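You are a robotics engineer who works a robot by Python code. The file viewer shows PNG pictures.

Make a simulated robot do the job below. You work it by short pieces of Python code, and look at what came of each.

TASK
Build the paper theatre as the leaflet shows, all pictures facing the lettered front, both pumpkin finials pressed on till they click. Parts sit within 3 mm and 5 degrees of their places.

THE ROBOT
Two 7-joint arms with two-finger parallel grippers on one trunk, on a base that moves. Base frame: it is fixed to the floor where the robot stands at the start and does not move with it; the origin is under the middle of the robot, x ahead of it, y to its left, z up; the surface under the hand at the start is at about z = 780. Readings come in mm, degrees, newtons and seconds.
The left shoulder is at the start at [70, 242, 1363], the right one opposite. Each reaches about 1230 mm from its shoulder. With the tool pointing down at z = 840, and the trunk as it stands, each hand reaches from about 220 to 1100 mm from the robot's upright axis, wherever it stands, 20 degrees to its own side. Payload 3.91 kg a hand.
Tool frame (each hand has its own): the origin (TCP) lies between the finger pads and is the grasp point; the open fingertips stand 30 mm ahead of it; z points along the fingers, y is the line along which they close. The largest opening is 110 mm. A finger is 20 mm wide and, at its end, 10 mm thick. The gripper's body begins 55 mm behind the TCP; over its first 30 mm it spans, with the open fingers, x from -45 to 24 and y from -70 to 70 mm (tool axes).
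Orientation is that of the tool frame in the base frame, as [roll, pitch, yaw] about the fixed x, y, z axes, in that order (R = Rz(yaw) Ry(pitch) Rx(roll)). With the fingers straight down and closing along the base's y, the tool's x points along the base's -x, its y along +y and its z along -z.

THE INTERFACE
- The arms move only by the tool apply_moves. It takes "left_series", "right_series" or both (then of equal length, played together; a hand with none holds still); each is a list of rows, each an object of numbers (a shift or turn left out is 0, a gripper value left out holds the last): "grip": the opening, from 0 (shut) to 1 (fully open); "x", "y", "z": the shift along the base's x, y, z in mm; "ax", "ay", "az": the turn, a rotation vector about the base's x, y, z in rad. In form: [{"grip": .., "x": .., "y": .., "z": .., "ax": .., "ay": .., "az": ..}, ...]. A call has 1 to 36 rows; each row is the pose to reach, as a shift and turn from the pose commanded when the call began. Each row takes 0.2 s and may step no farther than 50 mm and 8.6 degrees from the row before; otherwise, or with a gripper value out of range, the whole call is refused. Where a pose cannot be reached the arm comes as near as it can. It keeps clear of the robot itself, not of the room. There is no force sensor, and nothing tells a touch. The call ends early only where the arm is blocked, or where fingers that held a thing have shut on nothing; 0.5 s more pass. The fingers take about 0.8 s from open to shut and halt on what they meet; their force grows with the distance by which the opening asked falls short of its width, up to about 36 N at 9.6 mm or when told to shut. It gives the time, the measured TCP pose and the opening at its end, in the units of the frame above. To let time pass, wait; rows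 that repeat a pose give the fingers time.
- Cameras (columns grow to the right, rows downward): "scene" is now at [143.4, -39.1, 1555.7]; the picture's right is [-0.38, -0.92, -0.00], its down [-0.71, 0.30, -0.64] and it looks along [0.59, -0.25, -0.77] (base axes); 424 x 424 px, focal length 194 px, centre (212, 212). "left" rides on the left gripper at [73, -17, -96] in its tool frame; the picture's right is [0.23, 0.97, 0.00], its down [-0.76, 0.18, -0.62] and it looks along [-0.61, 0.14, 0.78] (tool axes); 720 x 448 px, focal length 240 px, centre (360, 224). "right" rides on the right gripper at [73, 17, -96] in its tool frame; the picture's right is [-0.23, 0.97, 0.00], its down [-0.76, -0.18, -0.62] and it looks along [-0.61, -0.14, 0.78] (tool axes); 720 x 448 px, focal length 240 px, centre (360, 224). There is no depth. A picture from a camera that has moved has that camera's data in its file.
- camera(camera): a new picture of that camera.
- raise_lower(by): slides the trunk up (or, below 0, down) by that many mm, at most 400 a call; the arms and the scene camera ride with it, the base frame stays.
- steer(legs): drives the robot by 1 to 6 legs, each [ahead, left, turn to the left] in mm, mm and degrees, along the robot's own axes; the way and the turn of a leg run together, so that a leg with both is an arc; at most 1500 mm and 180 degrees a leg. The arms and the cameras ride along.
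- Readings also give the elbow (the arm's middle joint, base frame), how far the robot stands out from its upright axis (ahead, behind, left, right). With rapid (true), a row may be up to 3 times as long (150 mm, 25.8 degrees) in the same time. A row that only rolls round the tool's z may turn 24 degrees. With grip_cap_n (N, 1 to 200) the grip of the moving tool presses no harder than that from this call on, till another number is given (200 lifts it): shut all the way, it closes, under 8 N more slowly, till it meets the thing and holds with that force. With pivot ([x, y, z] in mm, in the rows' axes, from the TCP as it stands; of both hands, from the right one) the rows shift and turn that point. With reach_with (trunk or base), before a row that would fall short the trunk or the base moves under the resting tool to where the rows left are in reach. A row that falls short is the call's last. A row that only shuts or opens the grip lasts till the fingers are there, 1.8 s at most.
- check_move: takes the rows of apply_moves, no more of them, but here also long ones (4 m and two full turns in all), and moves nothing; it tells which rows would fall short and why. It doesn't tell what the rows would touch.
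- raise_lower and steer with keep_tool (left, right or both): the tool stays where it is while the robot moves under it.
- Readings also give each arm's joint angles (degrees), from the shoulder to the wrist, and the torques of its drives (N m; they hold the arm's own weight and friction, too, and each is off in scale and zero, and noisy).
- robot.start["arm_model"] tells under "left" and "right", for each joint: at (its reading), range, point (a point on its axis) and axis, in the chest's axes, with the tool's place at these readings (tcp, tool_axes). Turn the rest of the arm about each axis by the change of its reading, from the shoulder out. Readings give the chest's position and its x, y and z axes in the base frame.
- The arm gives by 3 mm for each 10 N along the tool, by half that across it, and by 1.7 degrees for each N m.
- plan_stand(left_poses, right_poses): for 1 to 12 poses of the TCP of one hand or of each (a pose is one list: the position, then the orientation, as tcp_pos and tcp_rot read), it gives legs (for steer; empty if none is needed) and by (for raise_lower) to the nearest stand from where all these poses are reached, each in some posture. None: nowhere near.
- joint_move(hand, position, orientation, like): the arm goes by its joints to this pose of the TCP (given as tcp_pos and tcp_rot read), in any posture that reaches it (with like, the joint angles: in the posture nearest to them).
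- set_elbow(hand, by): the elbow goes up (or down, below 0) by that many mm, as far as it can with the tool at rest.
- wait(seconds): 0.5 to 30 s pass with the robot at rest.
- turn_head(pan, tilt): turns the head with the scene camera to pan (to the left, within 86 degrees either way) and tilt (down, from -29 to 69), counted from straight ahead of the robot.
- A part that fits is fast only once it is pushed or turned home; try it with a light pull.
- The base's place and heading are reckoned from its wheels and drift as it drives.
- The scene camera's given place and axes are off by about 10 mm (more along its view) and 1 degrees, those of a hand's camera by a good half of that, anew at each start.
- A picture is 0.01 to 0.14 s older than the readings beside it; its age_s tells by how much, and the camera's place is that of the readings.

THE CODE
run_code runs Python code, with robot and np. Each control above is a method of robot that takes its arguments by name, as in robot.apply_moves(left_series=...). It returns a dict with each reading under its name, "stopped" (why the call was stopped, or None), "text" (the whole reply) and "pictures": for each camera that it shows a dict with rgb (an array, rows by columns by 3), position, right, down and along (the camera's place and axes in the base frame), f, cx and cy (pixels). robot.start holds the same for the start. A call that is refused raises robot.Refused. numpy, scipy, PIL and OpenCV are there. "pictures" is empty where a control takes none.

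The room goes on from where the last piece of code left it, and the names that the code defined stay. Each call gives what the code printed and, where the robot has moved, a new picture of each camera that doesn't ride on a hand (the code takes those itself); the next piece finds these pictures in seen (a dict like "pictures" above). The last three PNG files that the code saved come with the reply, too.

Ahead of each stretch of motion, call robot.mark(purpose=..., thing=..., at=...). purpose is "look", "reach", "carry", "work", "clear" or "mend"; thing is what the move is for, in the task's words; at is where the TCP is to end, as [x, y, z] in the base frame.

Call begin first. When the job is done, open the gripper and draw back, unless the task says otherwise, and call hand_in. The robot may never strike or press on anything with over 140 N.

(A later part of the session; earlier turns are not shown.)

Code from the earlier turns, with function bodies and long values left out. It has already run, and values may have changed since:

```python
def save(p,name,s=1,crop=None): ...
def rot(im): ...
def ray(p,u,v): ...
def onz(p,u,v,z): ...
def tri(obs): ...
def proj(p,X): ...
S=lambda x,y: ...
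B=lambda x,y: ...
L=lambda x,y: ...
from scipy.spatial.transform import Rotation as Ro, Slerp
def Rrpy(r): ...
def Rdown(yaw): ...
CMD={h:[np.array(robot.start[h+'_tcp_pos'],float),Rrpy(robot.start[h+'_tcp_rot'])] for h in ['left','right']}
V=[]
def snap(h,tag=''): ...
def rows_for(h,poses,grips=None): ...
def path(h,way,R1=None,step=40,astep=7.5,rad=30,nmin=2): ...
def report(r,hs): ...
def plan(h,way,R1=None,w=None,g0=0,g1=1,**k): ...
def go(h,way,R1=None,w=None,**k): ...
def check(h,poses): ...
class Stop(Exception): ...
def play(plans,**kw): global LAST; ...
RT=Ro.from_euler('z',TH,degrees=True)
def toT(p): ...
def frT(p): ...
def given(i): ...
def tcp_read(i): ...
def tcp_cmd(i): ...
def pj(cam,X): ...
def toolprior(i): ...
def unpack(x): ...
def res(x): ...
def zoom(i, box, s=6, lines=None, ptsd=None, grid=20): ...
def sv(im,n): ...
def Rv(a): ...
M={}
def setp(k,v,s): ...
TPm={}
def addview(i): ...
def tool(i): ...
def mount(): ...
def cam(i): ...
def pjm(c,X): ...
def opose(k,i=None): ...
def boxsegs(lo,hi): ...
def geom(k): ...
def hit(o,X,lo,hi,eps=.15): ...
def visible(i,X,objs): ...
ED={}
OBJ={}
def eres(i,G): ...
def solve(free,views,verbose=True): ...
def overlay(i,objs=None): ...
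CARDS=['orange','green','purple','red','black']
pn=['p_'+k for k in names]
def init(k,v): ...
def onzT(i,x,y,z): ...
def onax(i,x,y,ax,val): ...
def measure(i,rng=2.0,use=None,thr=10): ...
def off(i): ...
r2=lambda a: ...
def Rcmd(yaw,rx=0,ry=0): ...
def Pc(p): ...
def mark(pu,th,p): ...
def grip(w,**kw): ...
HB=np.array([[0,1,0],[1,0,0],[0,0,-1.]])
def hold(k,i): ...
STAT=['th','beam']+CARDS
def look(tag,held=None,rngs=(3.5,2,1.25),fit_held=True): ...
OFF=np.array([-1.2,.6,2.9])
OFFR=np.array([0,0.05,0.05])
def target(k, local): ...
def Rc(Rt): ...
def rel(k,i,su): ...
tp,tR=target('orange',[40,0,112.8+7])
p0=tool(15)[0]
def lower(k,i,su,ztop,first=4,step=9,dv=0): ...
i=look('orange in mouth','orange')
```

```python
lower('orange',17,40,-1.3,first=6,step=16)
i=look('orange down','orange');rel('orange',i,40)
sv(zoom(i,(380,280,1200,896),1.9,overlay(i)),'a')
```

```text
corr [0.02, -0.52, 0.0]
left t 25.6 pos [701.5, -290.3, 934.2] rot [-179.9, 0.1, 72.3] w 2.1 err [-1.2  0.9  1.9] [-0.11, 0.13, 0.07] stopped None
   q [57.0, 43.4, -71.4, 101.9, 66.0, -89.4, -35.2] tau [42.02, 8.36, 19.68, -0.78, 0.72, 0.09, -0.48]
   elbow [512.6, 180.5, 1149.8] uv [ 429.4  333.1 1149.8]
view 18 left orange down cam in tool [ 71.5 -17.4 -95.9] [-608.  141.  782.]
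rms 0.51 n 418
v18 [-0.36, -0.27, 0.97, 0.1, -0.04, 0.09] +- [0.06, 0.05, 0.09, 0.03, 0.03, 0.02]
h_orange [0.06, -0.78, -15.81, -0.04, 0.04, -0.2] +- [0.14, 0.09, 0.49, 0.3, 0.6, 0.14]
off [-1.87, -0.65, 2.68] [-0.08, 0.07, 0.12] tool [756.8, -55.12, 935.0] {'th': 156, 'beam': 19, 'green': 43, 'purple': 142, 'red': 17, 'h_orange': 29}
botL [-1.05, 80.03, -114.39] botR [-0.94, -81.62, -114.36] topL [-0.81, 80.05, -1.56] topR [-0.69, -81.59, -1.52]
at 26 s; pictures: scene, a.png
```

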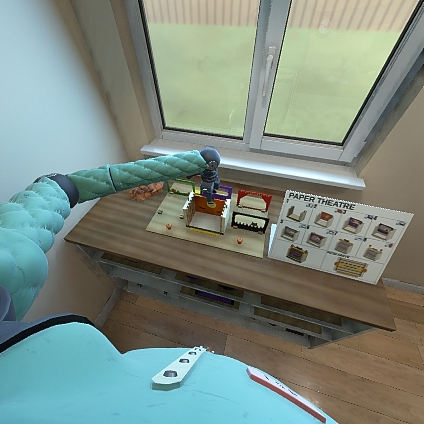

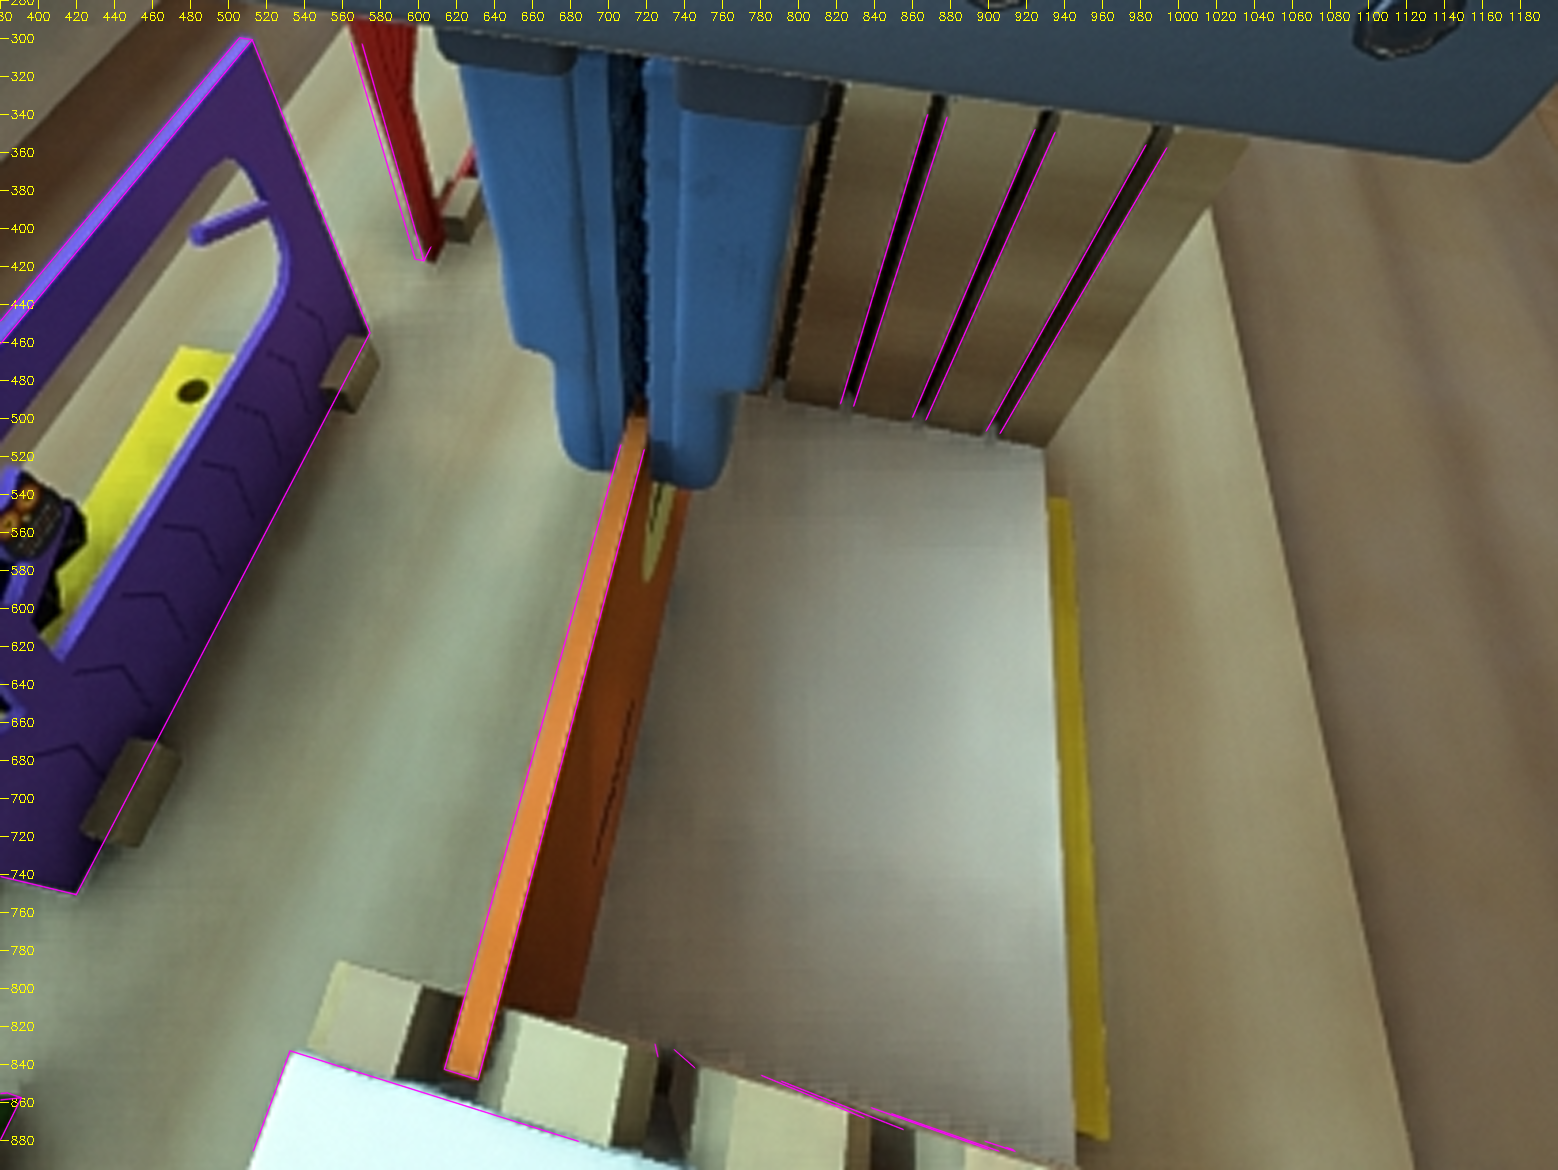

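```python
allv=[9,11,12,13,14,15,16,17,18]
for it,rg in enumerate([2.5,1.25]):
    for i in allv:measure(i,rg)
    solve(['he','fing','th','thd','cd','beam','bd','h_orange']+CARDS+['v%d'%i for i in allv]+pn,allv,it==1)
for i in allv:print(i,r2(off(i)[0]),r2(off(i)[1]))
rel('orange',18,40)
for z in (900,930,960,990):print(z,onzT(11,200,378,z)[0],onzT(16,200,541,z)[0],onzT(9,720,447,z)[0],onzT(13,100,380,z)[0])
```

```text
rms 0.44 n 3767
he [0.15, 1.24, 3.49, -0.15, 0.62, 0.4] +- [0.22, 0.21, 0.45, 0.06, 0.05, 0.07]
fing [9.84, 29.6, 0.7] +- [0.06, 0.44, 0.1]
th [717.24, -55.65, 920.64, 0.11, 0.04, 0.49] +- [0.31, 0.35, 0.31, 0.07, 0.07, 0.08]
thd [82.15, 94.96, 54.78, 75.24, 20.07, 1.84, 5.5, 6.08, 114.09, 88.1, 4.5, 20.0] +- [0.16, 0.18, 0.11, 0.15, 0.05, 0.03, 3.0, 3.0, 0.53, 3.0, 2.0, 4.0]
cd [161.7, 113.05, 3.2] +- [0.28, 0.28, 0.03]
beam [904.11, -10.4, 797.5, 0.01, 0.0, 3.19] +- [0.47, 0.54, 0.56, 0.15, 0.15, 0.13]
bd [11.98, 102.88, 9.14] +- [0.07, 0.36, 0.26]
h_orange [0.15, -0.75, -16.03, -0.06, -0.05, -0.2] +- [0.12, 0.2, 0.48, 0.09, 0.08, 0.09]
orange [710.8, 136.77, 901.31, -0.02, -0.02, 0.55] +- [0.34, 0.38, 0.38, 0.08, 0.08, 0.09]
green [860.58, 138.06, 901.05, 0.02, -0.09, 0.49] +- [0.39, 0.39, 0.3, 0.05, 0.08, 0.08]
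purple [872.36, -56.55, 900.99, -0.01, -0.07, 0.51] +- [0.38, 0.37, 0.28, 0.06, 0.08, 0.09]
red [867.63, -252.07, 901.23, -0.02, -0.47, 0.6] +- [0.52, 0.59, 0.36, 0.09, 0.1, 0.1]
black [724.02, -252.53, 901.03, -0.03, -0.18, 0.57] +- [0.46, 0.66, 0.42, 0.1, 0.09, 0.1]
v9 [-0.66, -0.71, 0.52, -0.04, -0.02, 0.01] +- [0.46, 0.55, 0.43, 0.06, 0.06, 0.04]
v11 [0.26, 0.48, -0.82, 0.02, 0.02, 0.0] +- [0.33, 0.37, 0.31, 0.05, 0.05, 0.03]
v12 [0.21, 0.71, -0.48, -0.02, -0.03, -0.07] +- [0.3, 0.3, 0.28, 0.04, 0.04, 0.03]
v13 [-0.86, -0.76, 0.34, 0.03, 0.04, 0.0] +- [0.35, 0.39, 0.3, 0.06, 0.05, 0.04]
v14 [-0.14, 0.67, -0.51, 0.04, 0.04, -0.01] +- [0.34, 0.38, 0.32, 0.05, 0.05, 0.04]
v15 [0.74, -0.04, 0.21, 0.01, 0.02, 0.01] +- [0.36, 0.4, 0.32, 0.05, 0.06, 0.06]
v16 [0.62, -0.26, -0.42, 0.01, -0.01, -0.01] +- [0.33, 0.32, 0.31, 0.05, 0.05, 0.04]
v17 [0.45, 0.18, 0.06, -0.04, -0.04, 0.02] +- [0.32, 0.31, 0.29, 0.05, 0.05, 0.04]
v18 [-0.61, -0.27, 0.78, -0.01, -0.01, 0.07] +- [0.3, 0.29, 0.3, 0.04, 0.05, 0.03]
9 [-0.7, -0.65, 1.59] [-0.02, -0.04, 0.04]
11 [-1.68, 0.56, 2.82] [0.09, -0.05, 0.09]
12 [-2.05, 0.53, 3.1] [-0.2, -0.21, -0.17]
13 [-1.01, -0.31, 2.23] [0.01, 0.23, 0.2]
14 [-1.58, 0.8, 3.2] [0.02, 0.2, 0.22]
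15 [-1.22, 0.62, 2.48] [0.09, 0.23, 0.2]
16 [-1.32, -0.14, 1.83] [-0.2, 0.06, 0.04]
17 [-1.52, 0.43, 2.65] [-0.22, 0.05, 0.05]
18 [-2.13, -0.64, 2.48] [-0.18, 0.09, 0.09]
botL [-0.64, 79.66, -115.3] botR [-0.58, -82.03, -114.45] topL [-0.6, 80.26, -2.25] topR [-0.54, -81.44, -1.4] 
900 1063.6732901773298 1060.7195245391767 1042.5181925512418 1069.1715398748051
930 1020.2936072251616 1021.992446758241 1019.7326781121454 1008.1928691590895
960 976.9139242729934 983.2653689773055 996.9471636730491 947.2141984433737
990 933.5342413208252 944.5382911963698 974.1616492339527 886.2355277276579
at 26 s; pictures: none, as the robot has not moved
```

```python
OFF=np.array([-1.6,.1,2.5]);OFFR=np.array([-.1,0.08,0.1])
def placed(k,su):
    p,R=opose('th');setp('in_'+k,np.r_[p+R@[su,0,-1.8],M['th'][3:]],[.4,1,.7,.2,.3,.2]);STAT.append('in_'+k)
def here(): return toT(CMD['left'][0])+OFF
mark('clear','orange backdrop card',here()+[0,0,35])
grip(12);placed('orange',40)
g=M['purple'][:3]+[0,0,15.5];p0=here()
mark('reach','purple card',g)
go('left',[Pc([p0[0],p0[1],975]),Pc([g[0],g[1],972]),Pc(g)],Rcmd(.51),w=22,g0=.1,g1=.5,step=26,rad=22)
i=look('at purple');print(tool(i)[0]-g)
sv(zoom(i,(300,280,1300,896),1.55,overlay(i)),'a')
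```

```text
left t 26.1 pos [701.5, -290.7, 934.5] rot [-179.8, 0.1, 72.3] w 12.1 err [-1.2  0.5  2.2] [-0.08, 0.23, 0.07] stopped None
   q [57.0, 43.5, -71.4, 101.9, 66.0, -89.4, -35.2] tau [41.61, 7.42, 20.45, -1.01, 0.53, -0.12, -0.69]
   elbow [512.6, 180.5, 1149.8] uv [ 429.4  333.1 1149.8]
left t 28.4 pos [809.5, -330.0, 916.4] rot [-179.8, 0.0, 72.3] w 20.8 err [-1.9 -0.4  2.4] [-0.01, 0.3, 0.29] stopped None
   q [60.5, 35.0, -71.3, 83.1, 66.2, -87.6, -45.2] tau [47.83, 6.42, 17.52, -1.23, 0.67, -0.07, -0.48]
   elbow [542.3, 103.3, 1148.3] uv [ 482.   269.2 1148.3]
view 19 left at purple cam in tool [ 72.9 -16.8 -96.4] [-607.  142.  782.]
rms 0.44 n 294
v19 [-0.32, 0.17, -0.87, 0.04, 0.01, 0.03] +- [0.04, 0.07, 0.05, 0.04, 0.03, 0.01]
off [-1.74, -0.86, 1.65] [-0.08, 0.25, 0.27] tool [872.21, -57.51, 915.64] {'th': 115, 'beam': 46, 'purple': 85, 'black': 5, 'in_orange': 37}
[-0.1 -1.  -0.9]
at 28 s; pictures: scene, a.png
```

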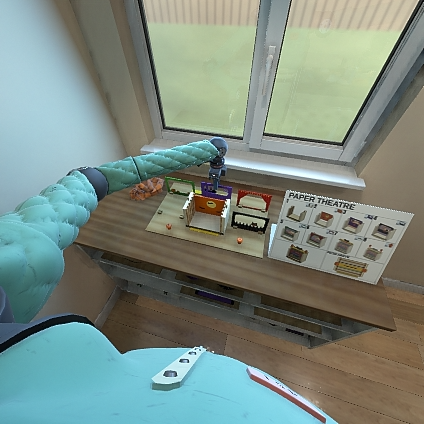

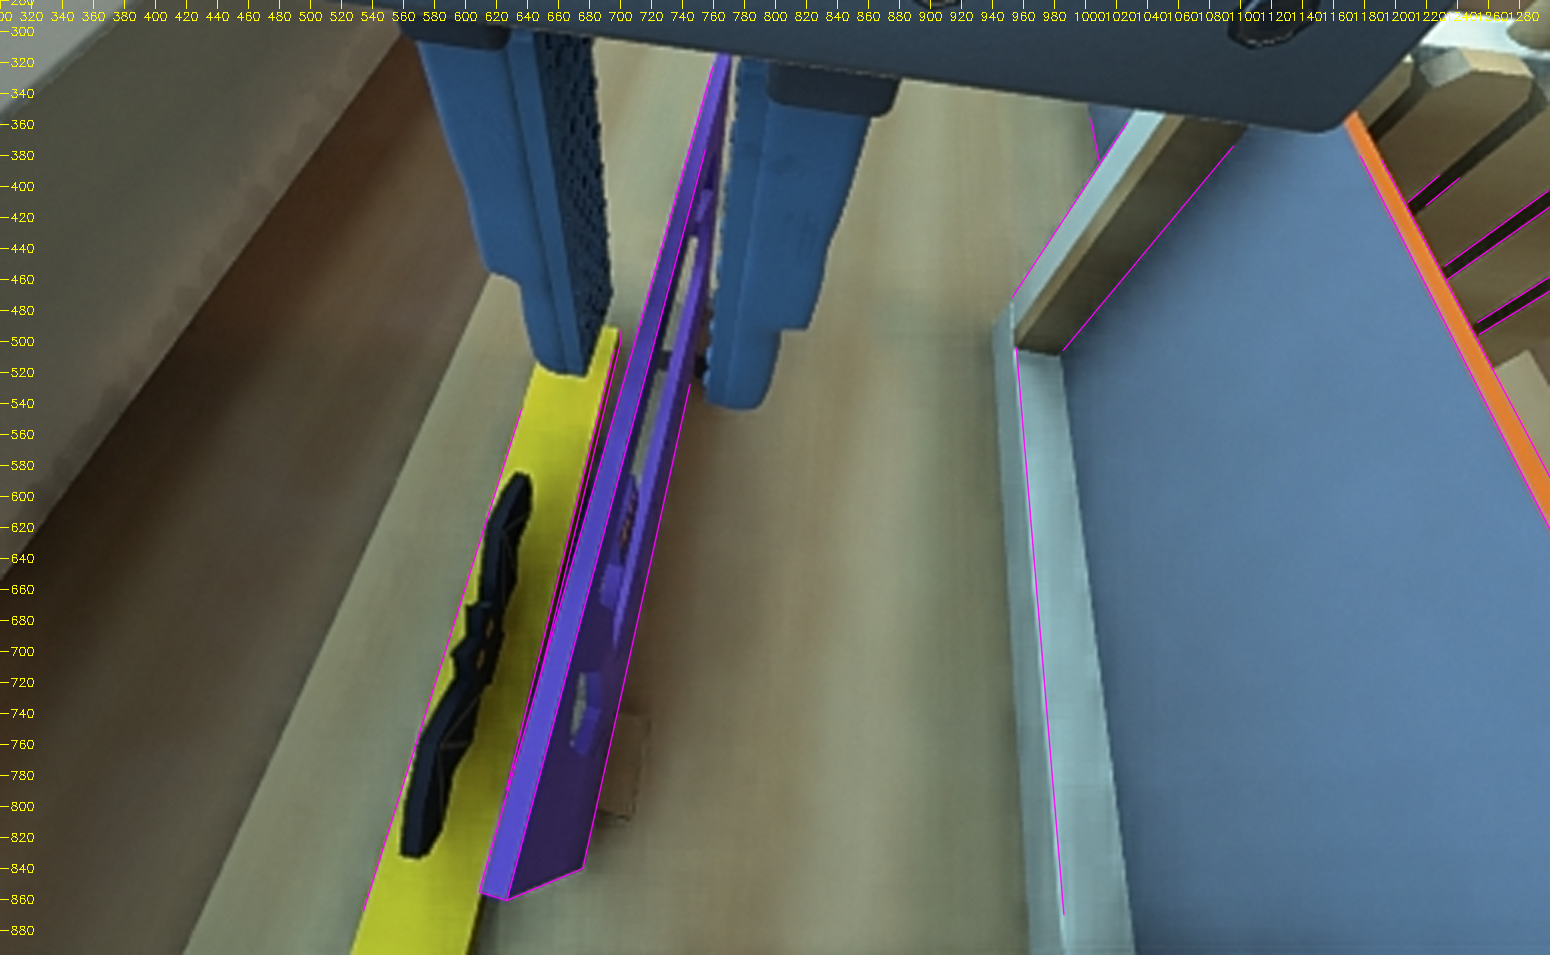

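```python
grip(0);hold('purple',19);STAT.remove('purple')
i=look('purple gripped','purple')
OFF=np.array([-1.2,.1,2.3]);OFFR=np.array([-.15,0.06,0.05])
tp,tR=target('purple',[20.05,0,113+7]);p0=here()
mark('carry','purple card into the second slot from the back',tp-[0,0,121])
go('left',[Pc([p0[0],p0[1],1076]),Pc([tp[0],tp[1],1076]),Pc(tp)],Rc(tR),step=36,rad=45)
i=look('purple above slot','purple');rel('purple',i,20.05)
sv(zoom(i,(480,300,1100,896),2,overlay(i)),'a')
```

```text
left t 29.8 pos [809.5, -329.8, 916.4] rot [179.9, -0.4, 72.3] w 1.9 err [-1.9 -0.2  2.4] [0.28, -0.11, 0.29] stopped None
   q [60.5, 35.0, -71.4, 83.2, 65.8, -87.6, -45.0] tau [45.86, 4.8, 19.21, -1.73, 0.81, -0.18, -0.39]
   elbow [542.3, 103.3, 1148.3] uv [ 482.   269.2 1148.3]
before close [0.2, 0.95, -14.65, -0.04, -0.24, -0.17]
view 20 left purple gripped cam in tool [ 73.5 -17.8 -97.1] [-609.  143.  781.]
rms 0.46 n 272
v20 [0.28, -0.13, -1.29, 0.03, 0.05, -0.01] +- [0.14, 0.25, 0.06, 0.05, 0.06, 0.04]
h_purple [-0.01, 0.4, -14.68, -0.32, 0.0, -0.16] +- [0.12, 0.09, 0.49, 0.12, 0.06, 0.1]
off [-1.69, -0.81, 1.63] [0.26, 0.04, 0.31] tool [872.26, -57.46, 915.62] {'th': 123, 'beam': 40, 'black': 4, 'in_orange': 37, 'h_purple': 56}
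left t 32.4 pos [681.0, -287.5, 1054.7] rot [179.9, -0.4, 72.3] w 1.9 err [-2.1 -0.9  1.7] [-0.19, -0.01, 0.1] stopped None
   q [63.1, 45.6, -68.1, 109.4, 72.6, -97.8, -30.8] tau [40.76, 6.29, 19.54, -3.69, 0.92, -0.28, -0.58]
   elbow [524.6, 187.8, 1196.4] uv [ 438.5  343.8 1196.4]
view 21 left purple above slot cam in tool [ 72.6 -16.2 -97.2] [-608.  141.  781.]
rms 0.49 n 334
v21 [-0.07, 0.68, -0.53, 0.0, 0.03, 0.02] +- [0.16, 0.15, 0.17, 0.05, 0.04, 0.02]
h_purple [-0.05, 0.28, -14.74, -0.24, -0.03, -0.18] +- [0.12, 0.08, 0.49, 0.13, 0.06, 0.1]
off [-1.24, -1.13, 1.69] [-0.22, -0.02, 0.08] tool [737.35, -57.44, 1054.68] {'th': 132, 'beam': 71, 'green': 35, 'red': 28, 'h_purple': 56}
botL [0.14, 79.5, 6.29] botR [0.16, -82.2, 6.26] topL [-0.08, 79.48, 119.34] topR [-0.06, -82.22, 119.31]
at 32 s; pictures: scene, a.png
```

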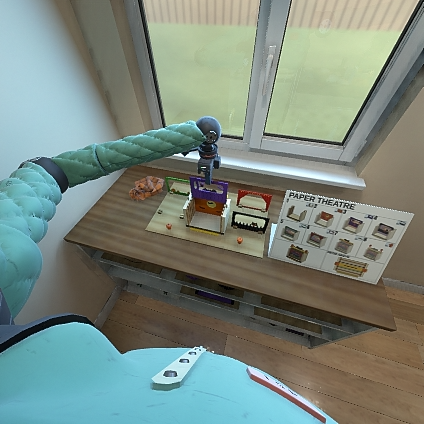

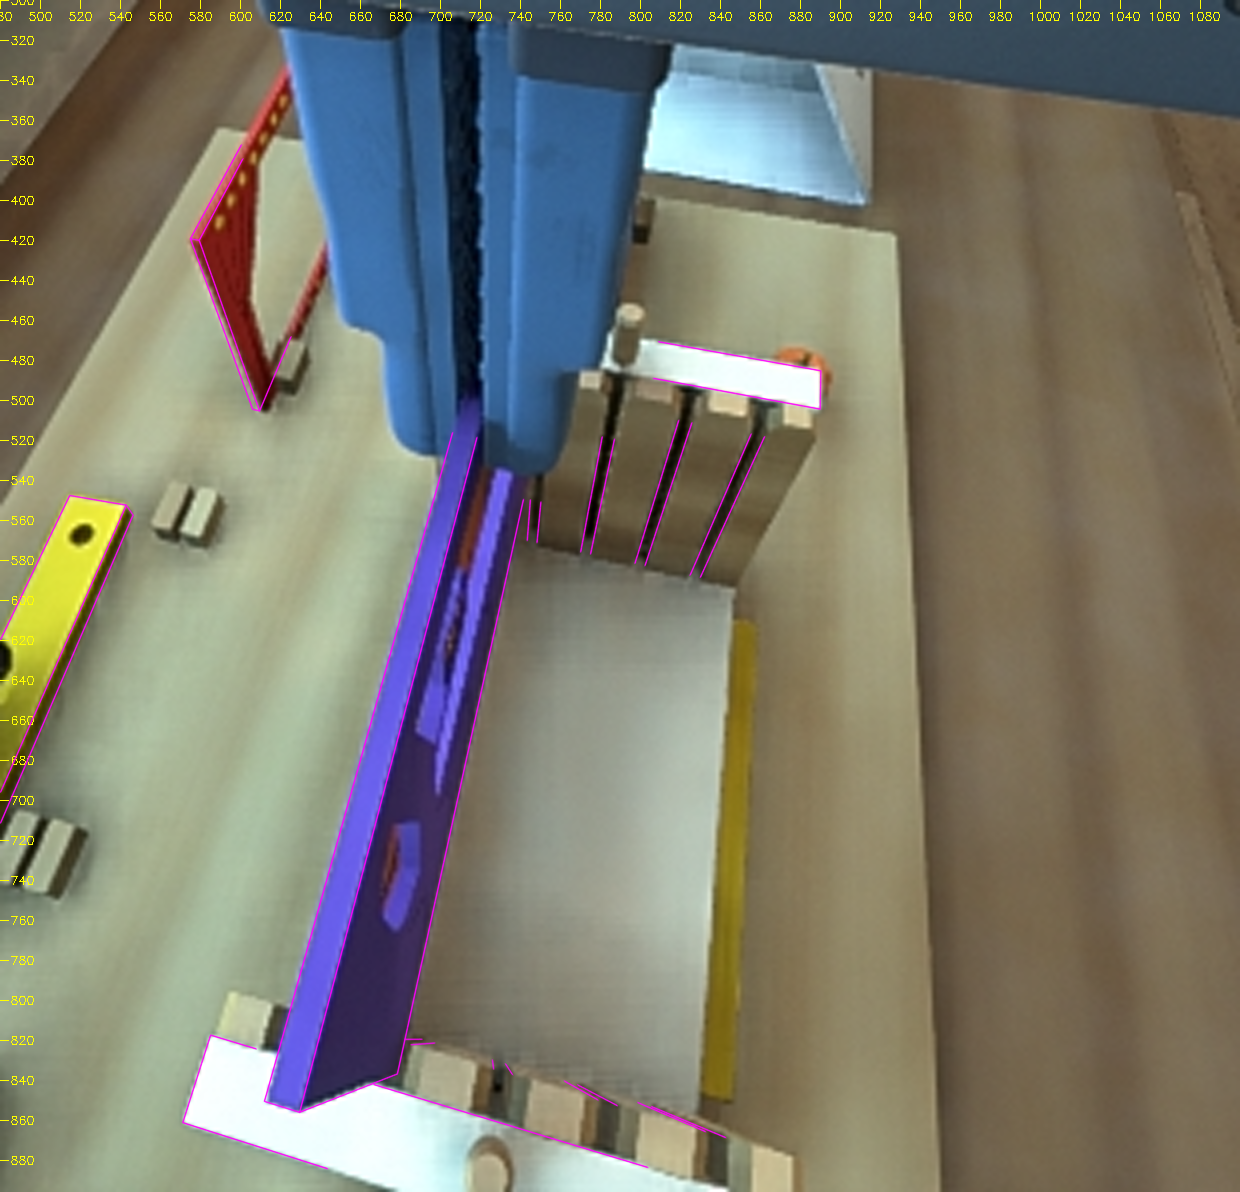

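```python
def insert(k,i,su,dv=0):
    h0=M['h_'+k].copy()
    lower(k,i,su,113-14,first=3,step=7,dv=dv)
    i=look(k+' in mouth',k);rel(k,i,su)
    d=M['h_'+k]-h0;o=off(i)[0]
    sv(zoom(i,(480,300,1100,896),1.5,overlay(i)),'b')
    if abs(d[1])>.5 or abs(d[3])>.6 or abs(d[4])>.5 or o[2]>4.2 or len(ED[i]['h_'+k])<25: raise Stop('check the mouth')
    lower(k,i,su+.3,-1.6,first=6,step=16,dv=.3)
    i=look(k+' down',k);rel(k,i,su)
    sv(zoom(i,(380,280,1200,896),1.9,overlay(i)),'a');return i
insert('purple',21,20.05,-.15)
```

```text
corr [-0.16, 1.2, 0.0]
left t 33.7 pos [681.8, -285.8, 1036.1] rot [179.9, -0.4, 72.3] w 1.9 err [-1.5 -0.5  3.4] [-0.19, -0.01, 0.1] stopped None
   q [61.9, 45.6, -68.6, 108.9, 71.3, -96.5, -31.3] tau [41.48, 6.38, 20.8, -3.47, 0.6, -0.09, -0.47]
   elbow [522.5, 196.1, 1184.8] uv [ 433.9  351.  1184.8]
view 22 left purple in mouth cam in tool [ 72.9 -17.9 -96.3] [-608.  141.  782.]
rms 0.48 n 367
v22 [0.62, 0.71, -0.45, -0.04, 0.08, 0.03] +- [0.11, 0.12, 0.15, 0.05, 0.03, 0.02]
h_purple [-0.05, 0.29, -14.77, -0.23, -0.12, -0.15] +- [0.13, 0.09, 0.49, 0.13, 0.06, 0.1]
off [-1.05, -0.32, 3.02] [-0.25, 0.03, 0.09] tool [737.36, -55.4, 1035.69] {'th': 133, 'beam': 71, 'green': 38, 'red': 28, 'in_orange': 30, 'h_purple': 55}
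botL [0.17, 81.46, -12.77] botR [0.31, -80.24, -12.73] topL [-0.11, 81.49, 100.28] topR [0.03, -80.21, 100.32] 
corr [0.09, -0.31, -0.0]
left t 35.6 pos [681.5, -284.4, 934.2] rot [180.0, -0.5, 72.3] w 1.9 err [-1.8  1.1  3.4] [-0.07, 0.05, 0.1] stopped None
   q [56.7, 44.5, -72.2, 104.7, 65.5, -89.6, -33.3] tau [37.34, 8.39, 19.61, -3.1, 0.79, 0.16, -0.37]
   elbow [506.7, 189.4, 1146.2] uv [ 421.   339.7 1146.2]
view 23 left purple down cam in tool [ 71.5 -17.6 -97. ] [-608.  141.  781.]
rms 0.53 n 384
v23 [0.64, 0.28, -0.22, -0.02, 0.1, -0.0] +- [0.05, 0.04, 0.15, 0.03, 0.03, 0.01]
h_purple [-0.02, 0.95, -14.59, -0.03, -0.07, -0.14] +- [0.12, 0.5, 0.49, 0.3, 0.06, 0.11]
off [-1.6, -0.11, 3.61] [-0.16, 0.12, 0.03] tool [736.84, -55.31, 934.39] {'th': 151, 'beam': 73, 'green': 50, 'red': 22, 'in_orange': 29, 'h_purple': 47}
botL [-0.48, 82.63, -113.47] botR [-0.47, -79.06, -114.27] topL [-0.5, 82.07, -0.42] topR [-0.48, -79.62, -1.22]
at 36 s; pictures: scene, b.png, a.png
```

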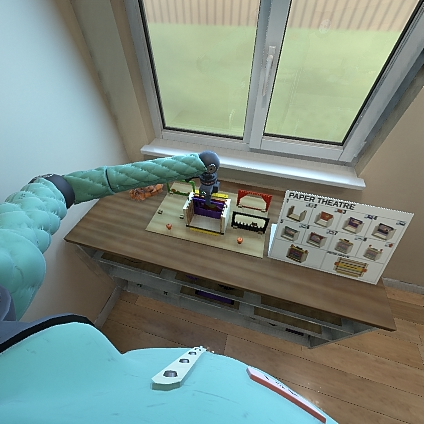

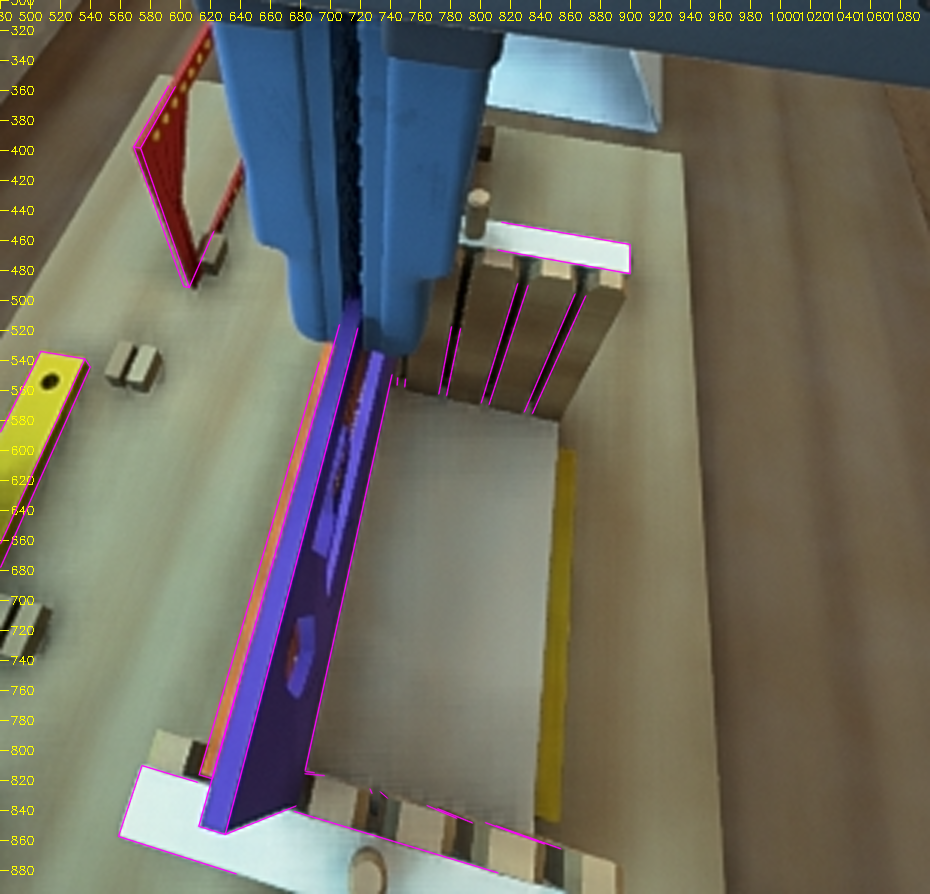

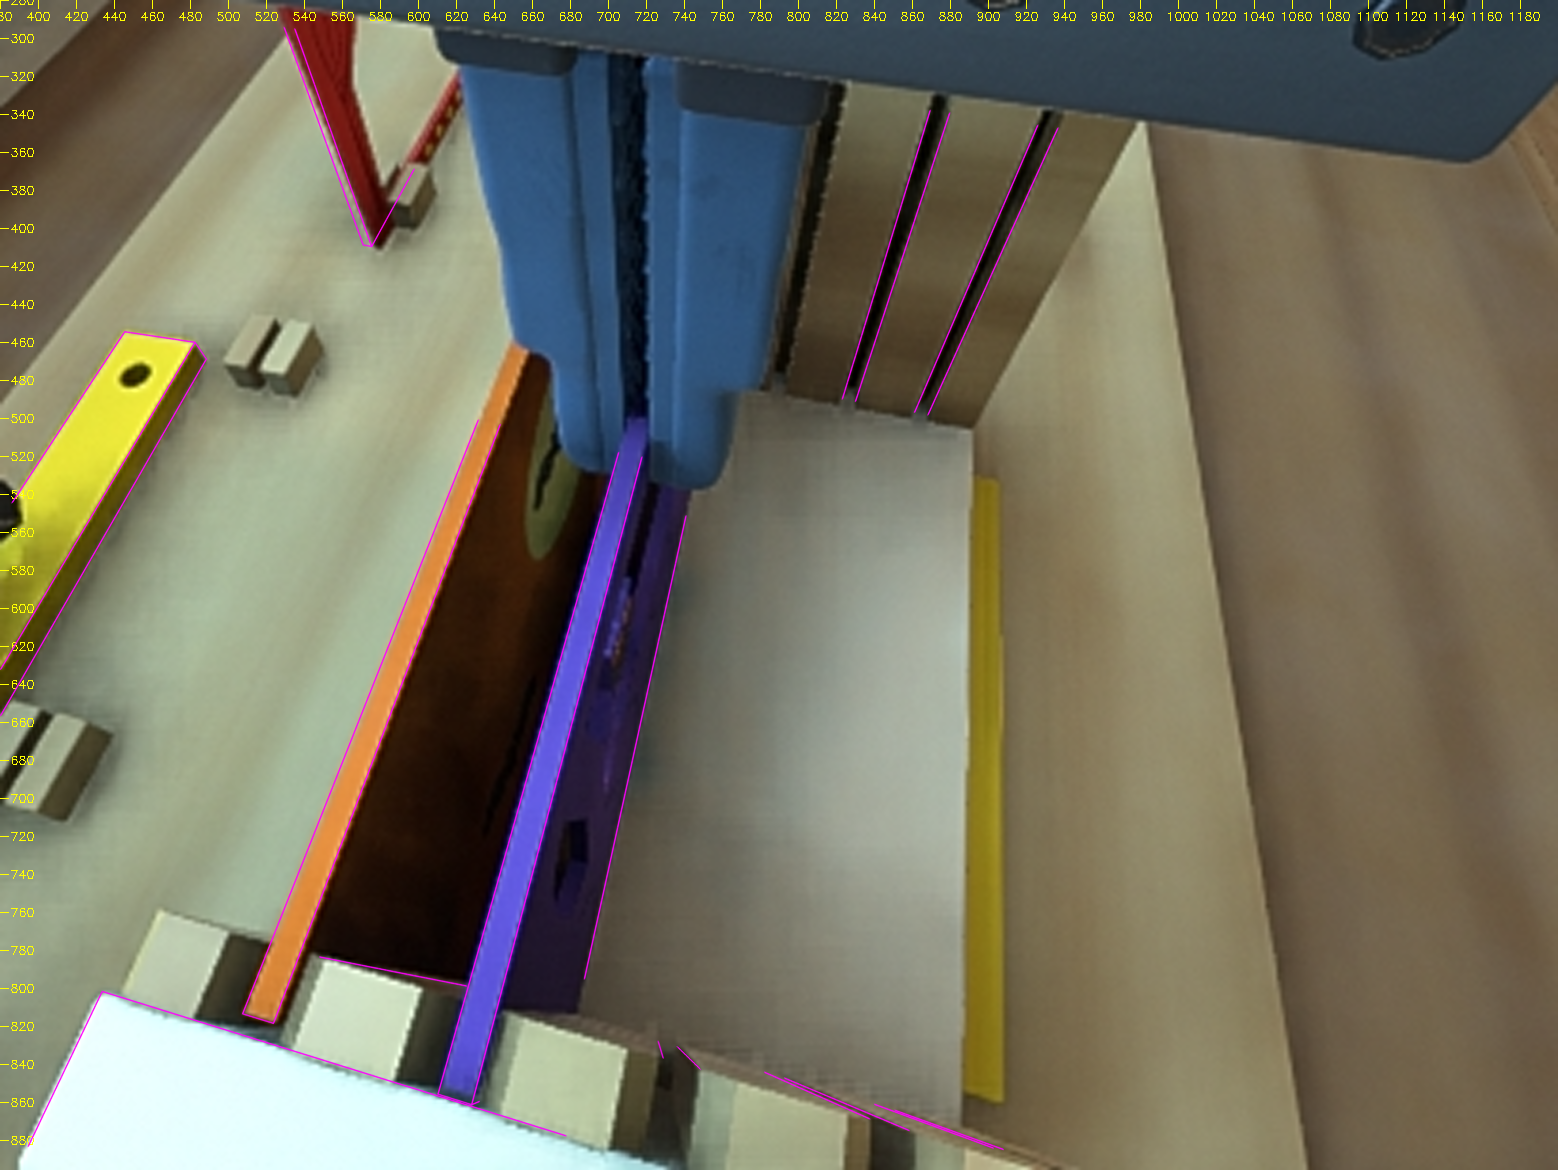

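```python
_geom0=geom
def geom(k):
    S,Bx=_geom0(k)
    if k.startswith('th'):
        a,b,d,c,p,sl,t,ch,H,pv,pr,ph=M['thd'];E=[]
        for g in (1,-1):
            for j in range(6):
                u=(j-2.5)*p
                E+=[[[u+e*t,g*c,0],[u+e*t,g*a,0]] for e in (1,-1)]
        S=np.concatenate([S,np.array(E,float)])
    return S,Bx
_measure0=measure
def measure(i,rng=2.0,use=None,thr=10):
    _measure0(i,rng,use,thr)
    if 'th' in ED[i]:
        S=geom('th')[0];p,R=opose('th');o=R.T@(cam(i)[0]-p);E=ED[i]['th'];sg=S[E[:,0].astype(int)];c=M['thd'][3]
        bad=(abs(abs(sg[:,0,1])-c)<1e-6)&(sg[:,0,2]<-1)&(abs(sg[:,0,2]-sg[:,1,2])>5)&(abs(o[1]-sg[:,0,1])<25)
        if (~bad).any():ED[i]['th']=E[~bad]
        else:del ED[i]['th']
init('red',[866.6,-251.5,901.1,0,.2,.52]);M['thd'][6]=5.2
mark('clear','purple card',here()+[0,0,50])
grip(10);placed('purple',20.05)
OFF=np.array([-1.5,-.3,2.4]);OFFR=np.array([-.1,0.08,0.1])
g=M['black'][:3]+[0,0.5,15.5];p0=here()
mark('reach','black card',g)
go('left',[Pc([p0[0],p0[1],995]),Pc([g[0],g[1],995]),Pc(g+[0,0,50])],Rcmd(.52),w=22,g0=.2,g1=.6,step=34,rad=30)
i=look('above black')
allv=[9,11,12,13,16,17,18,19,21,22,23,i]
for it,rg in enumerate([2,1.25]):
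    for j in allv:measure(j,rg,use=[k for k in OBJ[j] if not k.startswith('h_')])
    solve(['he','fing','th','thd','cd','beam','bd','in_orange','in_purple']+CARDS+['v%d'%j for j in allv]+pn,allv,it==1)
sv(zoom(i,(200,280,1200,896),1.55,overlay(i)),'a')
```

```text
left t 36.2 pos [682.4, -286.2, 932.1] rot [180.0, -0.5, 72.3] w 10.0 err [-0.9 -0.7  1.3] [-0.07, 0.05, 0.1] stopped None
   q [56.7, 44.5, -72.2, 104.7, 65.4, -89.6, -33.3] tau [39.29, 7.02, 17.56, -0.74, 0.7, -0.24, -0.31]
   elbow [508.5, 191.5, 1149.6] uv [ 422.1  342.2 1149.6]
left t 38.6 pos [606.9, -467.9, 966.4] rot [180.0, -0.2, 72.3] w 20.9 err [-2.1 -0.   2.3] [0.12, 0.05, 0.28] stopped None
   q [59.9, 27.5, -74.2, 102.6, 63.8, -96.1, -19.9] tau [43.45, -0.12, 18.57, -0.6, 0.83, -0.21, -0.75]
   elbow [543.2, 32.6, 1123.9] uv [ 505.1  202.4 1123.9]
view 24 left above black cam in tool [ 71.7 -17.7 -97.2] [-607.  142.  782.]
rms 0.69 n 233
v24 [-0.87, 1.58, 1.88, -0.09, -0.24, 0.09] +- [0.09, 0.12, 0.15, 0.04, 0.04, 0.03]
off [-3.03, 0.23, 4.59] [-0.0, -0.17, 0.36] tool [722.49, -251.5, 968.72] {'th': 17, 'beam': 17, 'red': 113, 'black': 80}
rms 0.43 n 4770
he [0.19, 1.05, 3.15, -0.22, 0.64, 0.38] +- [0.22, 0.18, 0.43, 0.05, 0.04, 0.07]
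fing [9.85, 29.39, 0.74] +- [0.06, 0.44, 0.11]
th [717.35, -55.79, 920.69, 0.04, -0.03, 0.51] +- [0.22, 0.29, 0.26, 0.06, 0.06, 0.07]
thd [82.28, 95.05, 54.95, 75.22, 20.07, 1.86, 4.99, 6.0, 115.09, 88.1, 4.5, 20.0] +- [0.15, 0.17, 0.1, 0.16, 0.04, 0.02, 0.02, 3.0, 0.39, 3.0, 2.0, 4.0]
cd [161.98, 112.83, 3.21] +- [0.29, 0.29, 0.03]
beam [904.58, -10.41, 797.9, 0.01, -0.03, 3.25] +- [0.39, 0.43, 0.43, 0.11, 0.15, 0.1]
bd [11.97, 102.85, 9.22] +- [0.05, 0.31, 0.15]
in_orange [756.96, -55.67, 919.29, 0.06, -0.0, 0.53] +- [0.22, 0.29, 0.31, 0.09, 0.09, 0.09]
in_purple [737.29, -55.47, 918.82, 0.11, 0.04, 0.49] +- [0.4, 1.0, 0.7, 0.2, 0.3, 0.2]
orange [710.91, 136.93, 901.38, -0.0, -0.16, 0.58] +- [0.33, 0.43, 0.37, 0.09, 0.08, 0.09]
green [861.11, 138.3, 901.11, 0.01, -0.02, 0.46] +- [0.37, 0.42, 0.28, 0.05, 0.07, 0.08]
purple [872.84, -56.63, 900.92, 0.02, -0.04, 0.5] +- [0.31, 0.31, 0.26, 0.05, 0.07, 0.08]
red [867.99, -252.23, 900.78, -0.05, 1.42, 0.54] +- [0.39, 0.48, 0.3, 0.07, 0.09, 0.09]
black [724.27, -253.46, 900.79, -0.02, -0.08, 0.54] +- [0.33, 0.49, 0.34, 0.09, 0.08, 0.08]
v9 [-0.24, -1.04, 0.1, -0.02, -0.03, -0.03] +- [0.38, 0.48, 0.39, 0.06, 0.06, 0.03]
v11 [0.45, 0.17, -0.76, -0.01, 0.02, -0.03] +- [0.27, 0.29, 0.27, 0.05, 0.05, 0.03]
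v12 [0.27, 0.69, -0.4, -0.04, -0.04, -0.09] +- [0.27, 0.29, 0.26, 0.04, 0.04, 0.03]
v13 [-0.84, -0.57, 0.29, 0.03, 0.01, -0.0] +- [0.34, 0.45, 0.28, 0.06, 0.05, 0.04]
v16 [0.74, -0.49, -0.33, 0.03, 0.01, -0.01] +- [0.25, 0.28, 0.27, 0.05, 0.04, 0.03]
v17 [0.62, -0.01, 0.11, -0.02, -0.02, 0.0] +- [0.23, 0.26, 0.26, 0.05, 0.04, 0.03]
v18 [-0.31, -0.22, 0.3, 0.03, -0.05, -0.0] +- [0.21, 0.24, 0.28, 0.04, 0.04, 0.03]
v19 [0.05, 0.08, -0.13, 0.04, 0.03, 0.02] +- [0.29, 0.28, 0.37, 0.06, 0.05, 0.03]
v21 [-0.01, 0.43, -0.41, 0.04, 0.04, 0.0] +- [0.25, 0.28, 0.29, 0.05, 0.04, 0.03]
v22 [0.37, 0.43, -0.39, 0.0, 0.02, 0.03] +- [0.23, 0.26, 0.27, 0.05, 0.04, 0.03]
v23 [0.59, 0.03, -0.31, -0.02, 0.01, 0.03] +- [0.22, 0.24, 0.29, 0.05, 0.04, 0.03]
v24 [-0.6, 0.72, 2.66, -0.04, -0.05, 0.11] +- [0.33, 0.41, 0.34, 0.06, 0.06, 0.05]
at 39 s; pictures: scene, a.png
```

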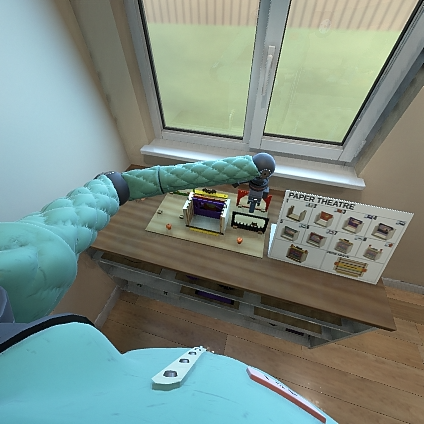

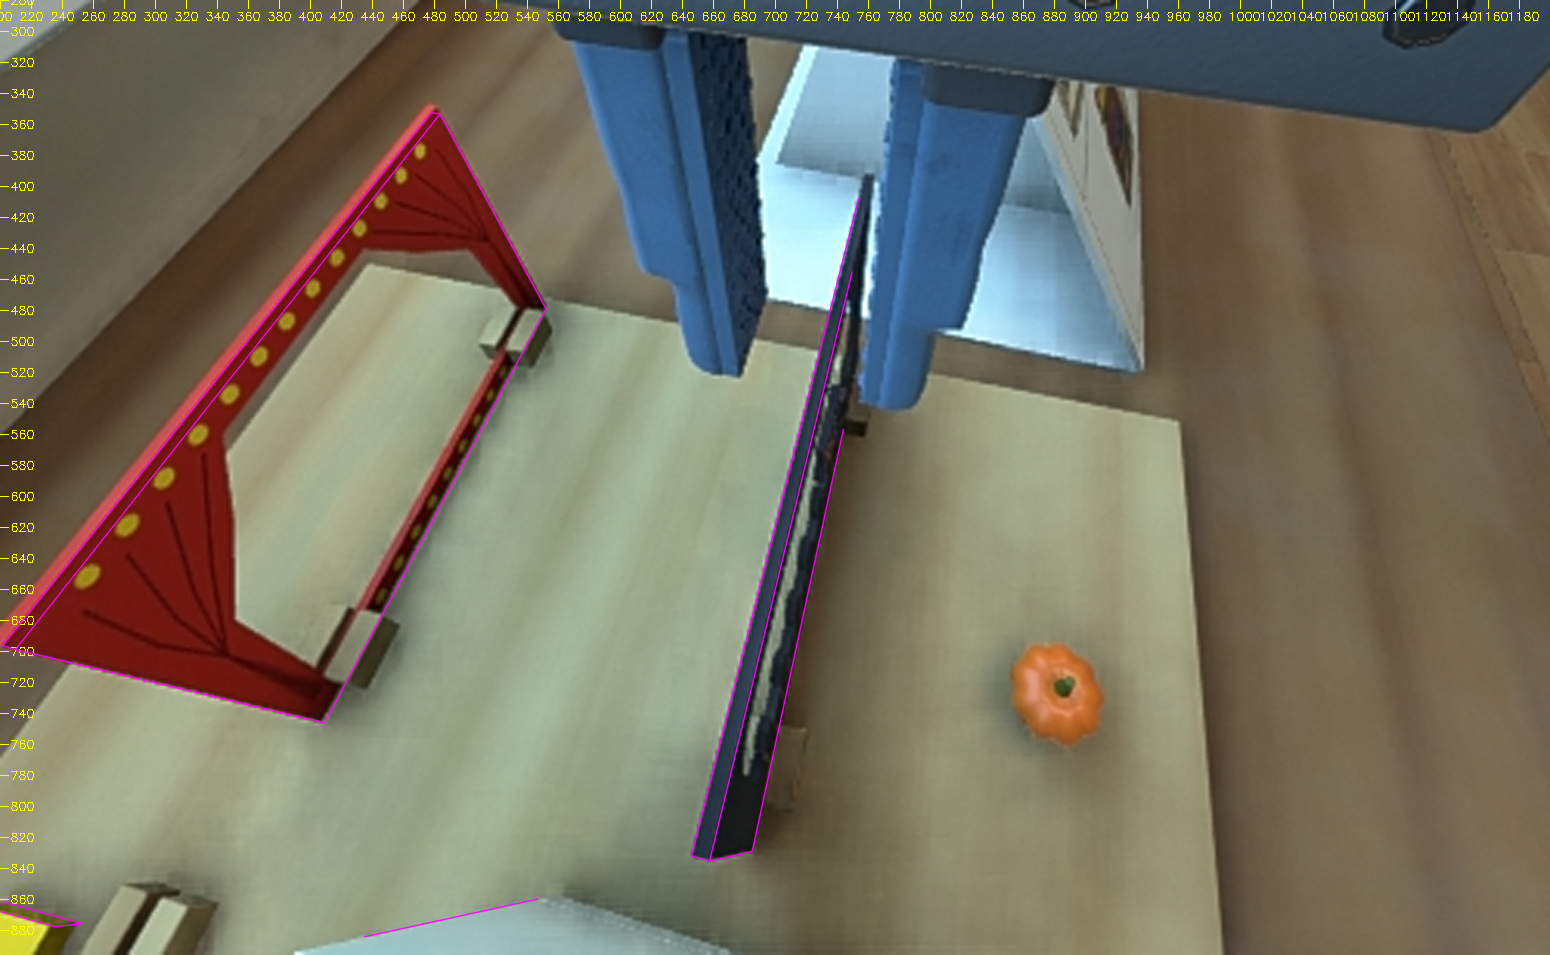

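```python
M['v24']=np.zeros(6);init('red',[869.7,-252.2,901,0,2.0,.52])
for rg in (3,2,1.25):
    measure(24,rg);solve(['v24','red','black'],[24],rg==1.25)
for it,rg in enumerate([2,1.25]):
    for j in allv:measure(j,rg,use=[k for k in OBJ[j] if not k.startswith('h_')])
    solve(['he','fing','th','thd','cd','beam','bd','in_orange','in_purple']+CARDS+['v%d'%j for j in allv]+pn,allv,it==1)
sv(zoom(24,(160,320,660,896),2,overlay(24)),'a')
sv(np.vstack([zoom(9,(640,680,1000,800),4,overlay(9)),zoom(11,(700,400,1060,560),4,overlay(11))]),'b')
sv(np.hstack([zoom(16,(560,280,680,520),4,overlay(16)),zoom(21,(560,280,680,520),4,overlay(21)),zoom(23,(510,280,630,520),4,overlay(23))]),'c')
```

```text
rms 0.41 n 266
v24 [0.18, 0.87, -0.02, 0.04, 0.01, 0.13] +- [0.44, 0.26, 0.47, 0.06, 0.07, 0.05]
red [868.81, -251.9, 901.01, 0.02, 2.0, 0.55] +- [0.43, 0.19, 0.41, 0.07, 0.13, 0.12]
black [724.65, -253.36, 901.1, 0.01, -0.05, 0.5] +- [0.4, 0.24, 0.5, 0.09, 0.1, 0.09]
rms 0.41 n 4796
he [0.19, 1.18, 3.41, -0.17, 0.62, 0.4] +- [0.22, 0.18, 0.43, 0.05, 0.04, 0.07]
fing [9.85, 29.59, 0.72] +- [0.06, 0.44, 0.11]
th [717.3, -55.83, 920.69, 0.02, 0.0, 0.48] +- [0.22, 0.29, 0.26, 0.06, 0.06, 0.07]
thd [82.28, 95.04, 54.96, 75.25, 20.08, 1.87, 4.99, 5.99, 115.34, 88.1, 4.5, 20.0] +- [0.15, 0.17, 0.1, 0.16, 0.04, 0.02, 0.02, 3.0, 0.39, 3.0, 2.0, 4.0]
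cd [161.94, 113.19, 3.22] +- [0.28, 0.29, 0.03]
beam [904.66, -10.63, 797.39, 0.04, -0.03, 3.25] +- [0.39, 0.43, 0.43, 0.11, 0.15, 0.1]
bd [11.98, 103.03, 9.24] +- [0.05, 0.31, 0.15]
in_orange [756.95, -55.77, 919.17, 0.05, 0.09, 0.51] +- [0.22, 0.29, 0.31, 0.1, 0.09, 0.09]
in_purple [737.29, -55.47, 918.82, 0.11, 0.04, 0.49] +- [0.4, 1.0, 0.7, 0.2, 0.3, 0.2]
orange [710.94, 136.84, 901.34, -0.01, -0.12, 0.56] +- [0.33, 0.42, 0.38, 0.09, 0.08, 0.09]
green [861.04, 138.12, 901.02, 0.02, -0.08, 0.46] +- [0.37, 0.42, 0.28, 0.05, 0.07, 0.08]
purple [872.8, -56.75, 900.81, -0.01, -0.06, 0.47] +- [0.31, 0.31, 0.26, 0.05, 0.07, 0.08]
red [868.04, -252.21, 900.93, -0.01, 1.82, 0.58] +- [0.39, 0.48, 0.29, 0.07, 0.08, 0.08]
black [724.07, -253.49, 900.94, -0.02, -0.12, 0.5] +- [0.33, 0.49, 0.34, 0.09, 0.07, 0.08]
v9 [-0.28, -0.91, 0.41, -0.04, -0.03, -0.0] +- [0.38, 0.48, 0.38, 0.06, 0.06, 0.03]
v11 [0.41, 0.2, -0.49, -0.0, 0.04, -0.03] +- [0.27, 0.29, 0.27, 0.05, 0.05, 0.03]
v12 [0.3, 0.69, -0.2, -0.03, -0.02, -0.1] +- [0.27, 0.29, 0.26, 0.04, 0.04, 0.03]
v13 [-0.77, -0.65, 0.43, 0.04, 0.01, -0.0] +- [0.34, 0.44, 0.28, 0.06, 0.05, 0.04]
v16 [0.76, -0.47, -0.1, 0.02, 0.0, -0.02] +- [0.25, 0.28, 0.27, 0.05, 0.04, 0.03]
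v17 [0.63, 0.01, 0.33, -0.04, -0.02, 0.0] +- [0.23, 0.26, 0.26, 0.05, 0.04, 0.03]
v18 [-0.37, -0.27, 0.56, 0.01, -0.04, -0.0] +- [0.21, 0.24, 0.27, 0.04, 0.04, 0.03]
v19 [-0.03, -0.03, -0.01, 0.04, -0.01, 0.01] +- [0.29, 0.28, 0.37, 0.06, 0.05, 0.03]
v21 [0.02, 0.49, -0.15, 0.02, 0.03, 0.01] +- [0.25, 0.28, 0.29, 0.05, 0.04, 0.03]
v22 [0.39, 0.49, -0.12, -0.03, 0.02, 0.03] +- [0.23, 0.26, 0.27, 0.05, 0.04, 0.03]
v23 [0.53, -0.08, -0.06, -0.01, 0.03, 0.04] +- [0.22, 0.24, 0.29, 0.05, 0.04, 0.03]
v24 [-0.44, 0.81, -0.14, -0.01, -0.06, 0.1] +- [0.33, 0.41, 0.33, 0.06, 0.05, 0.05]
at 39 s; pictures: a.png, b.png, c.png
```

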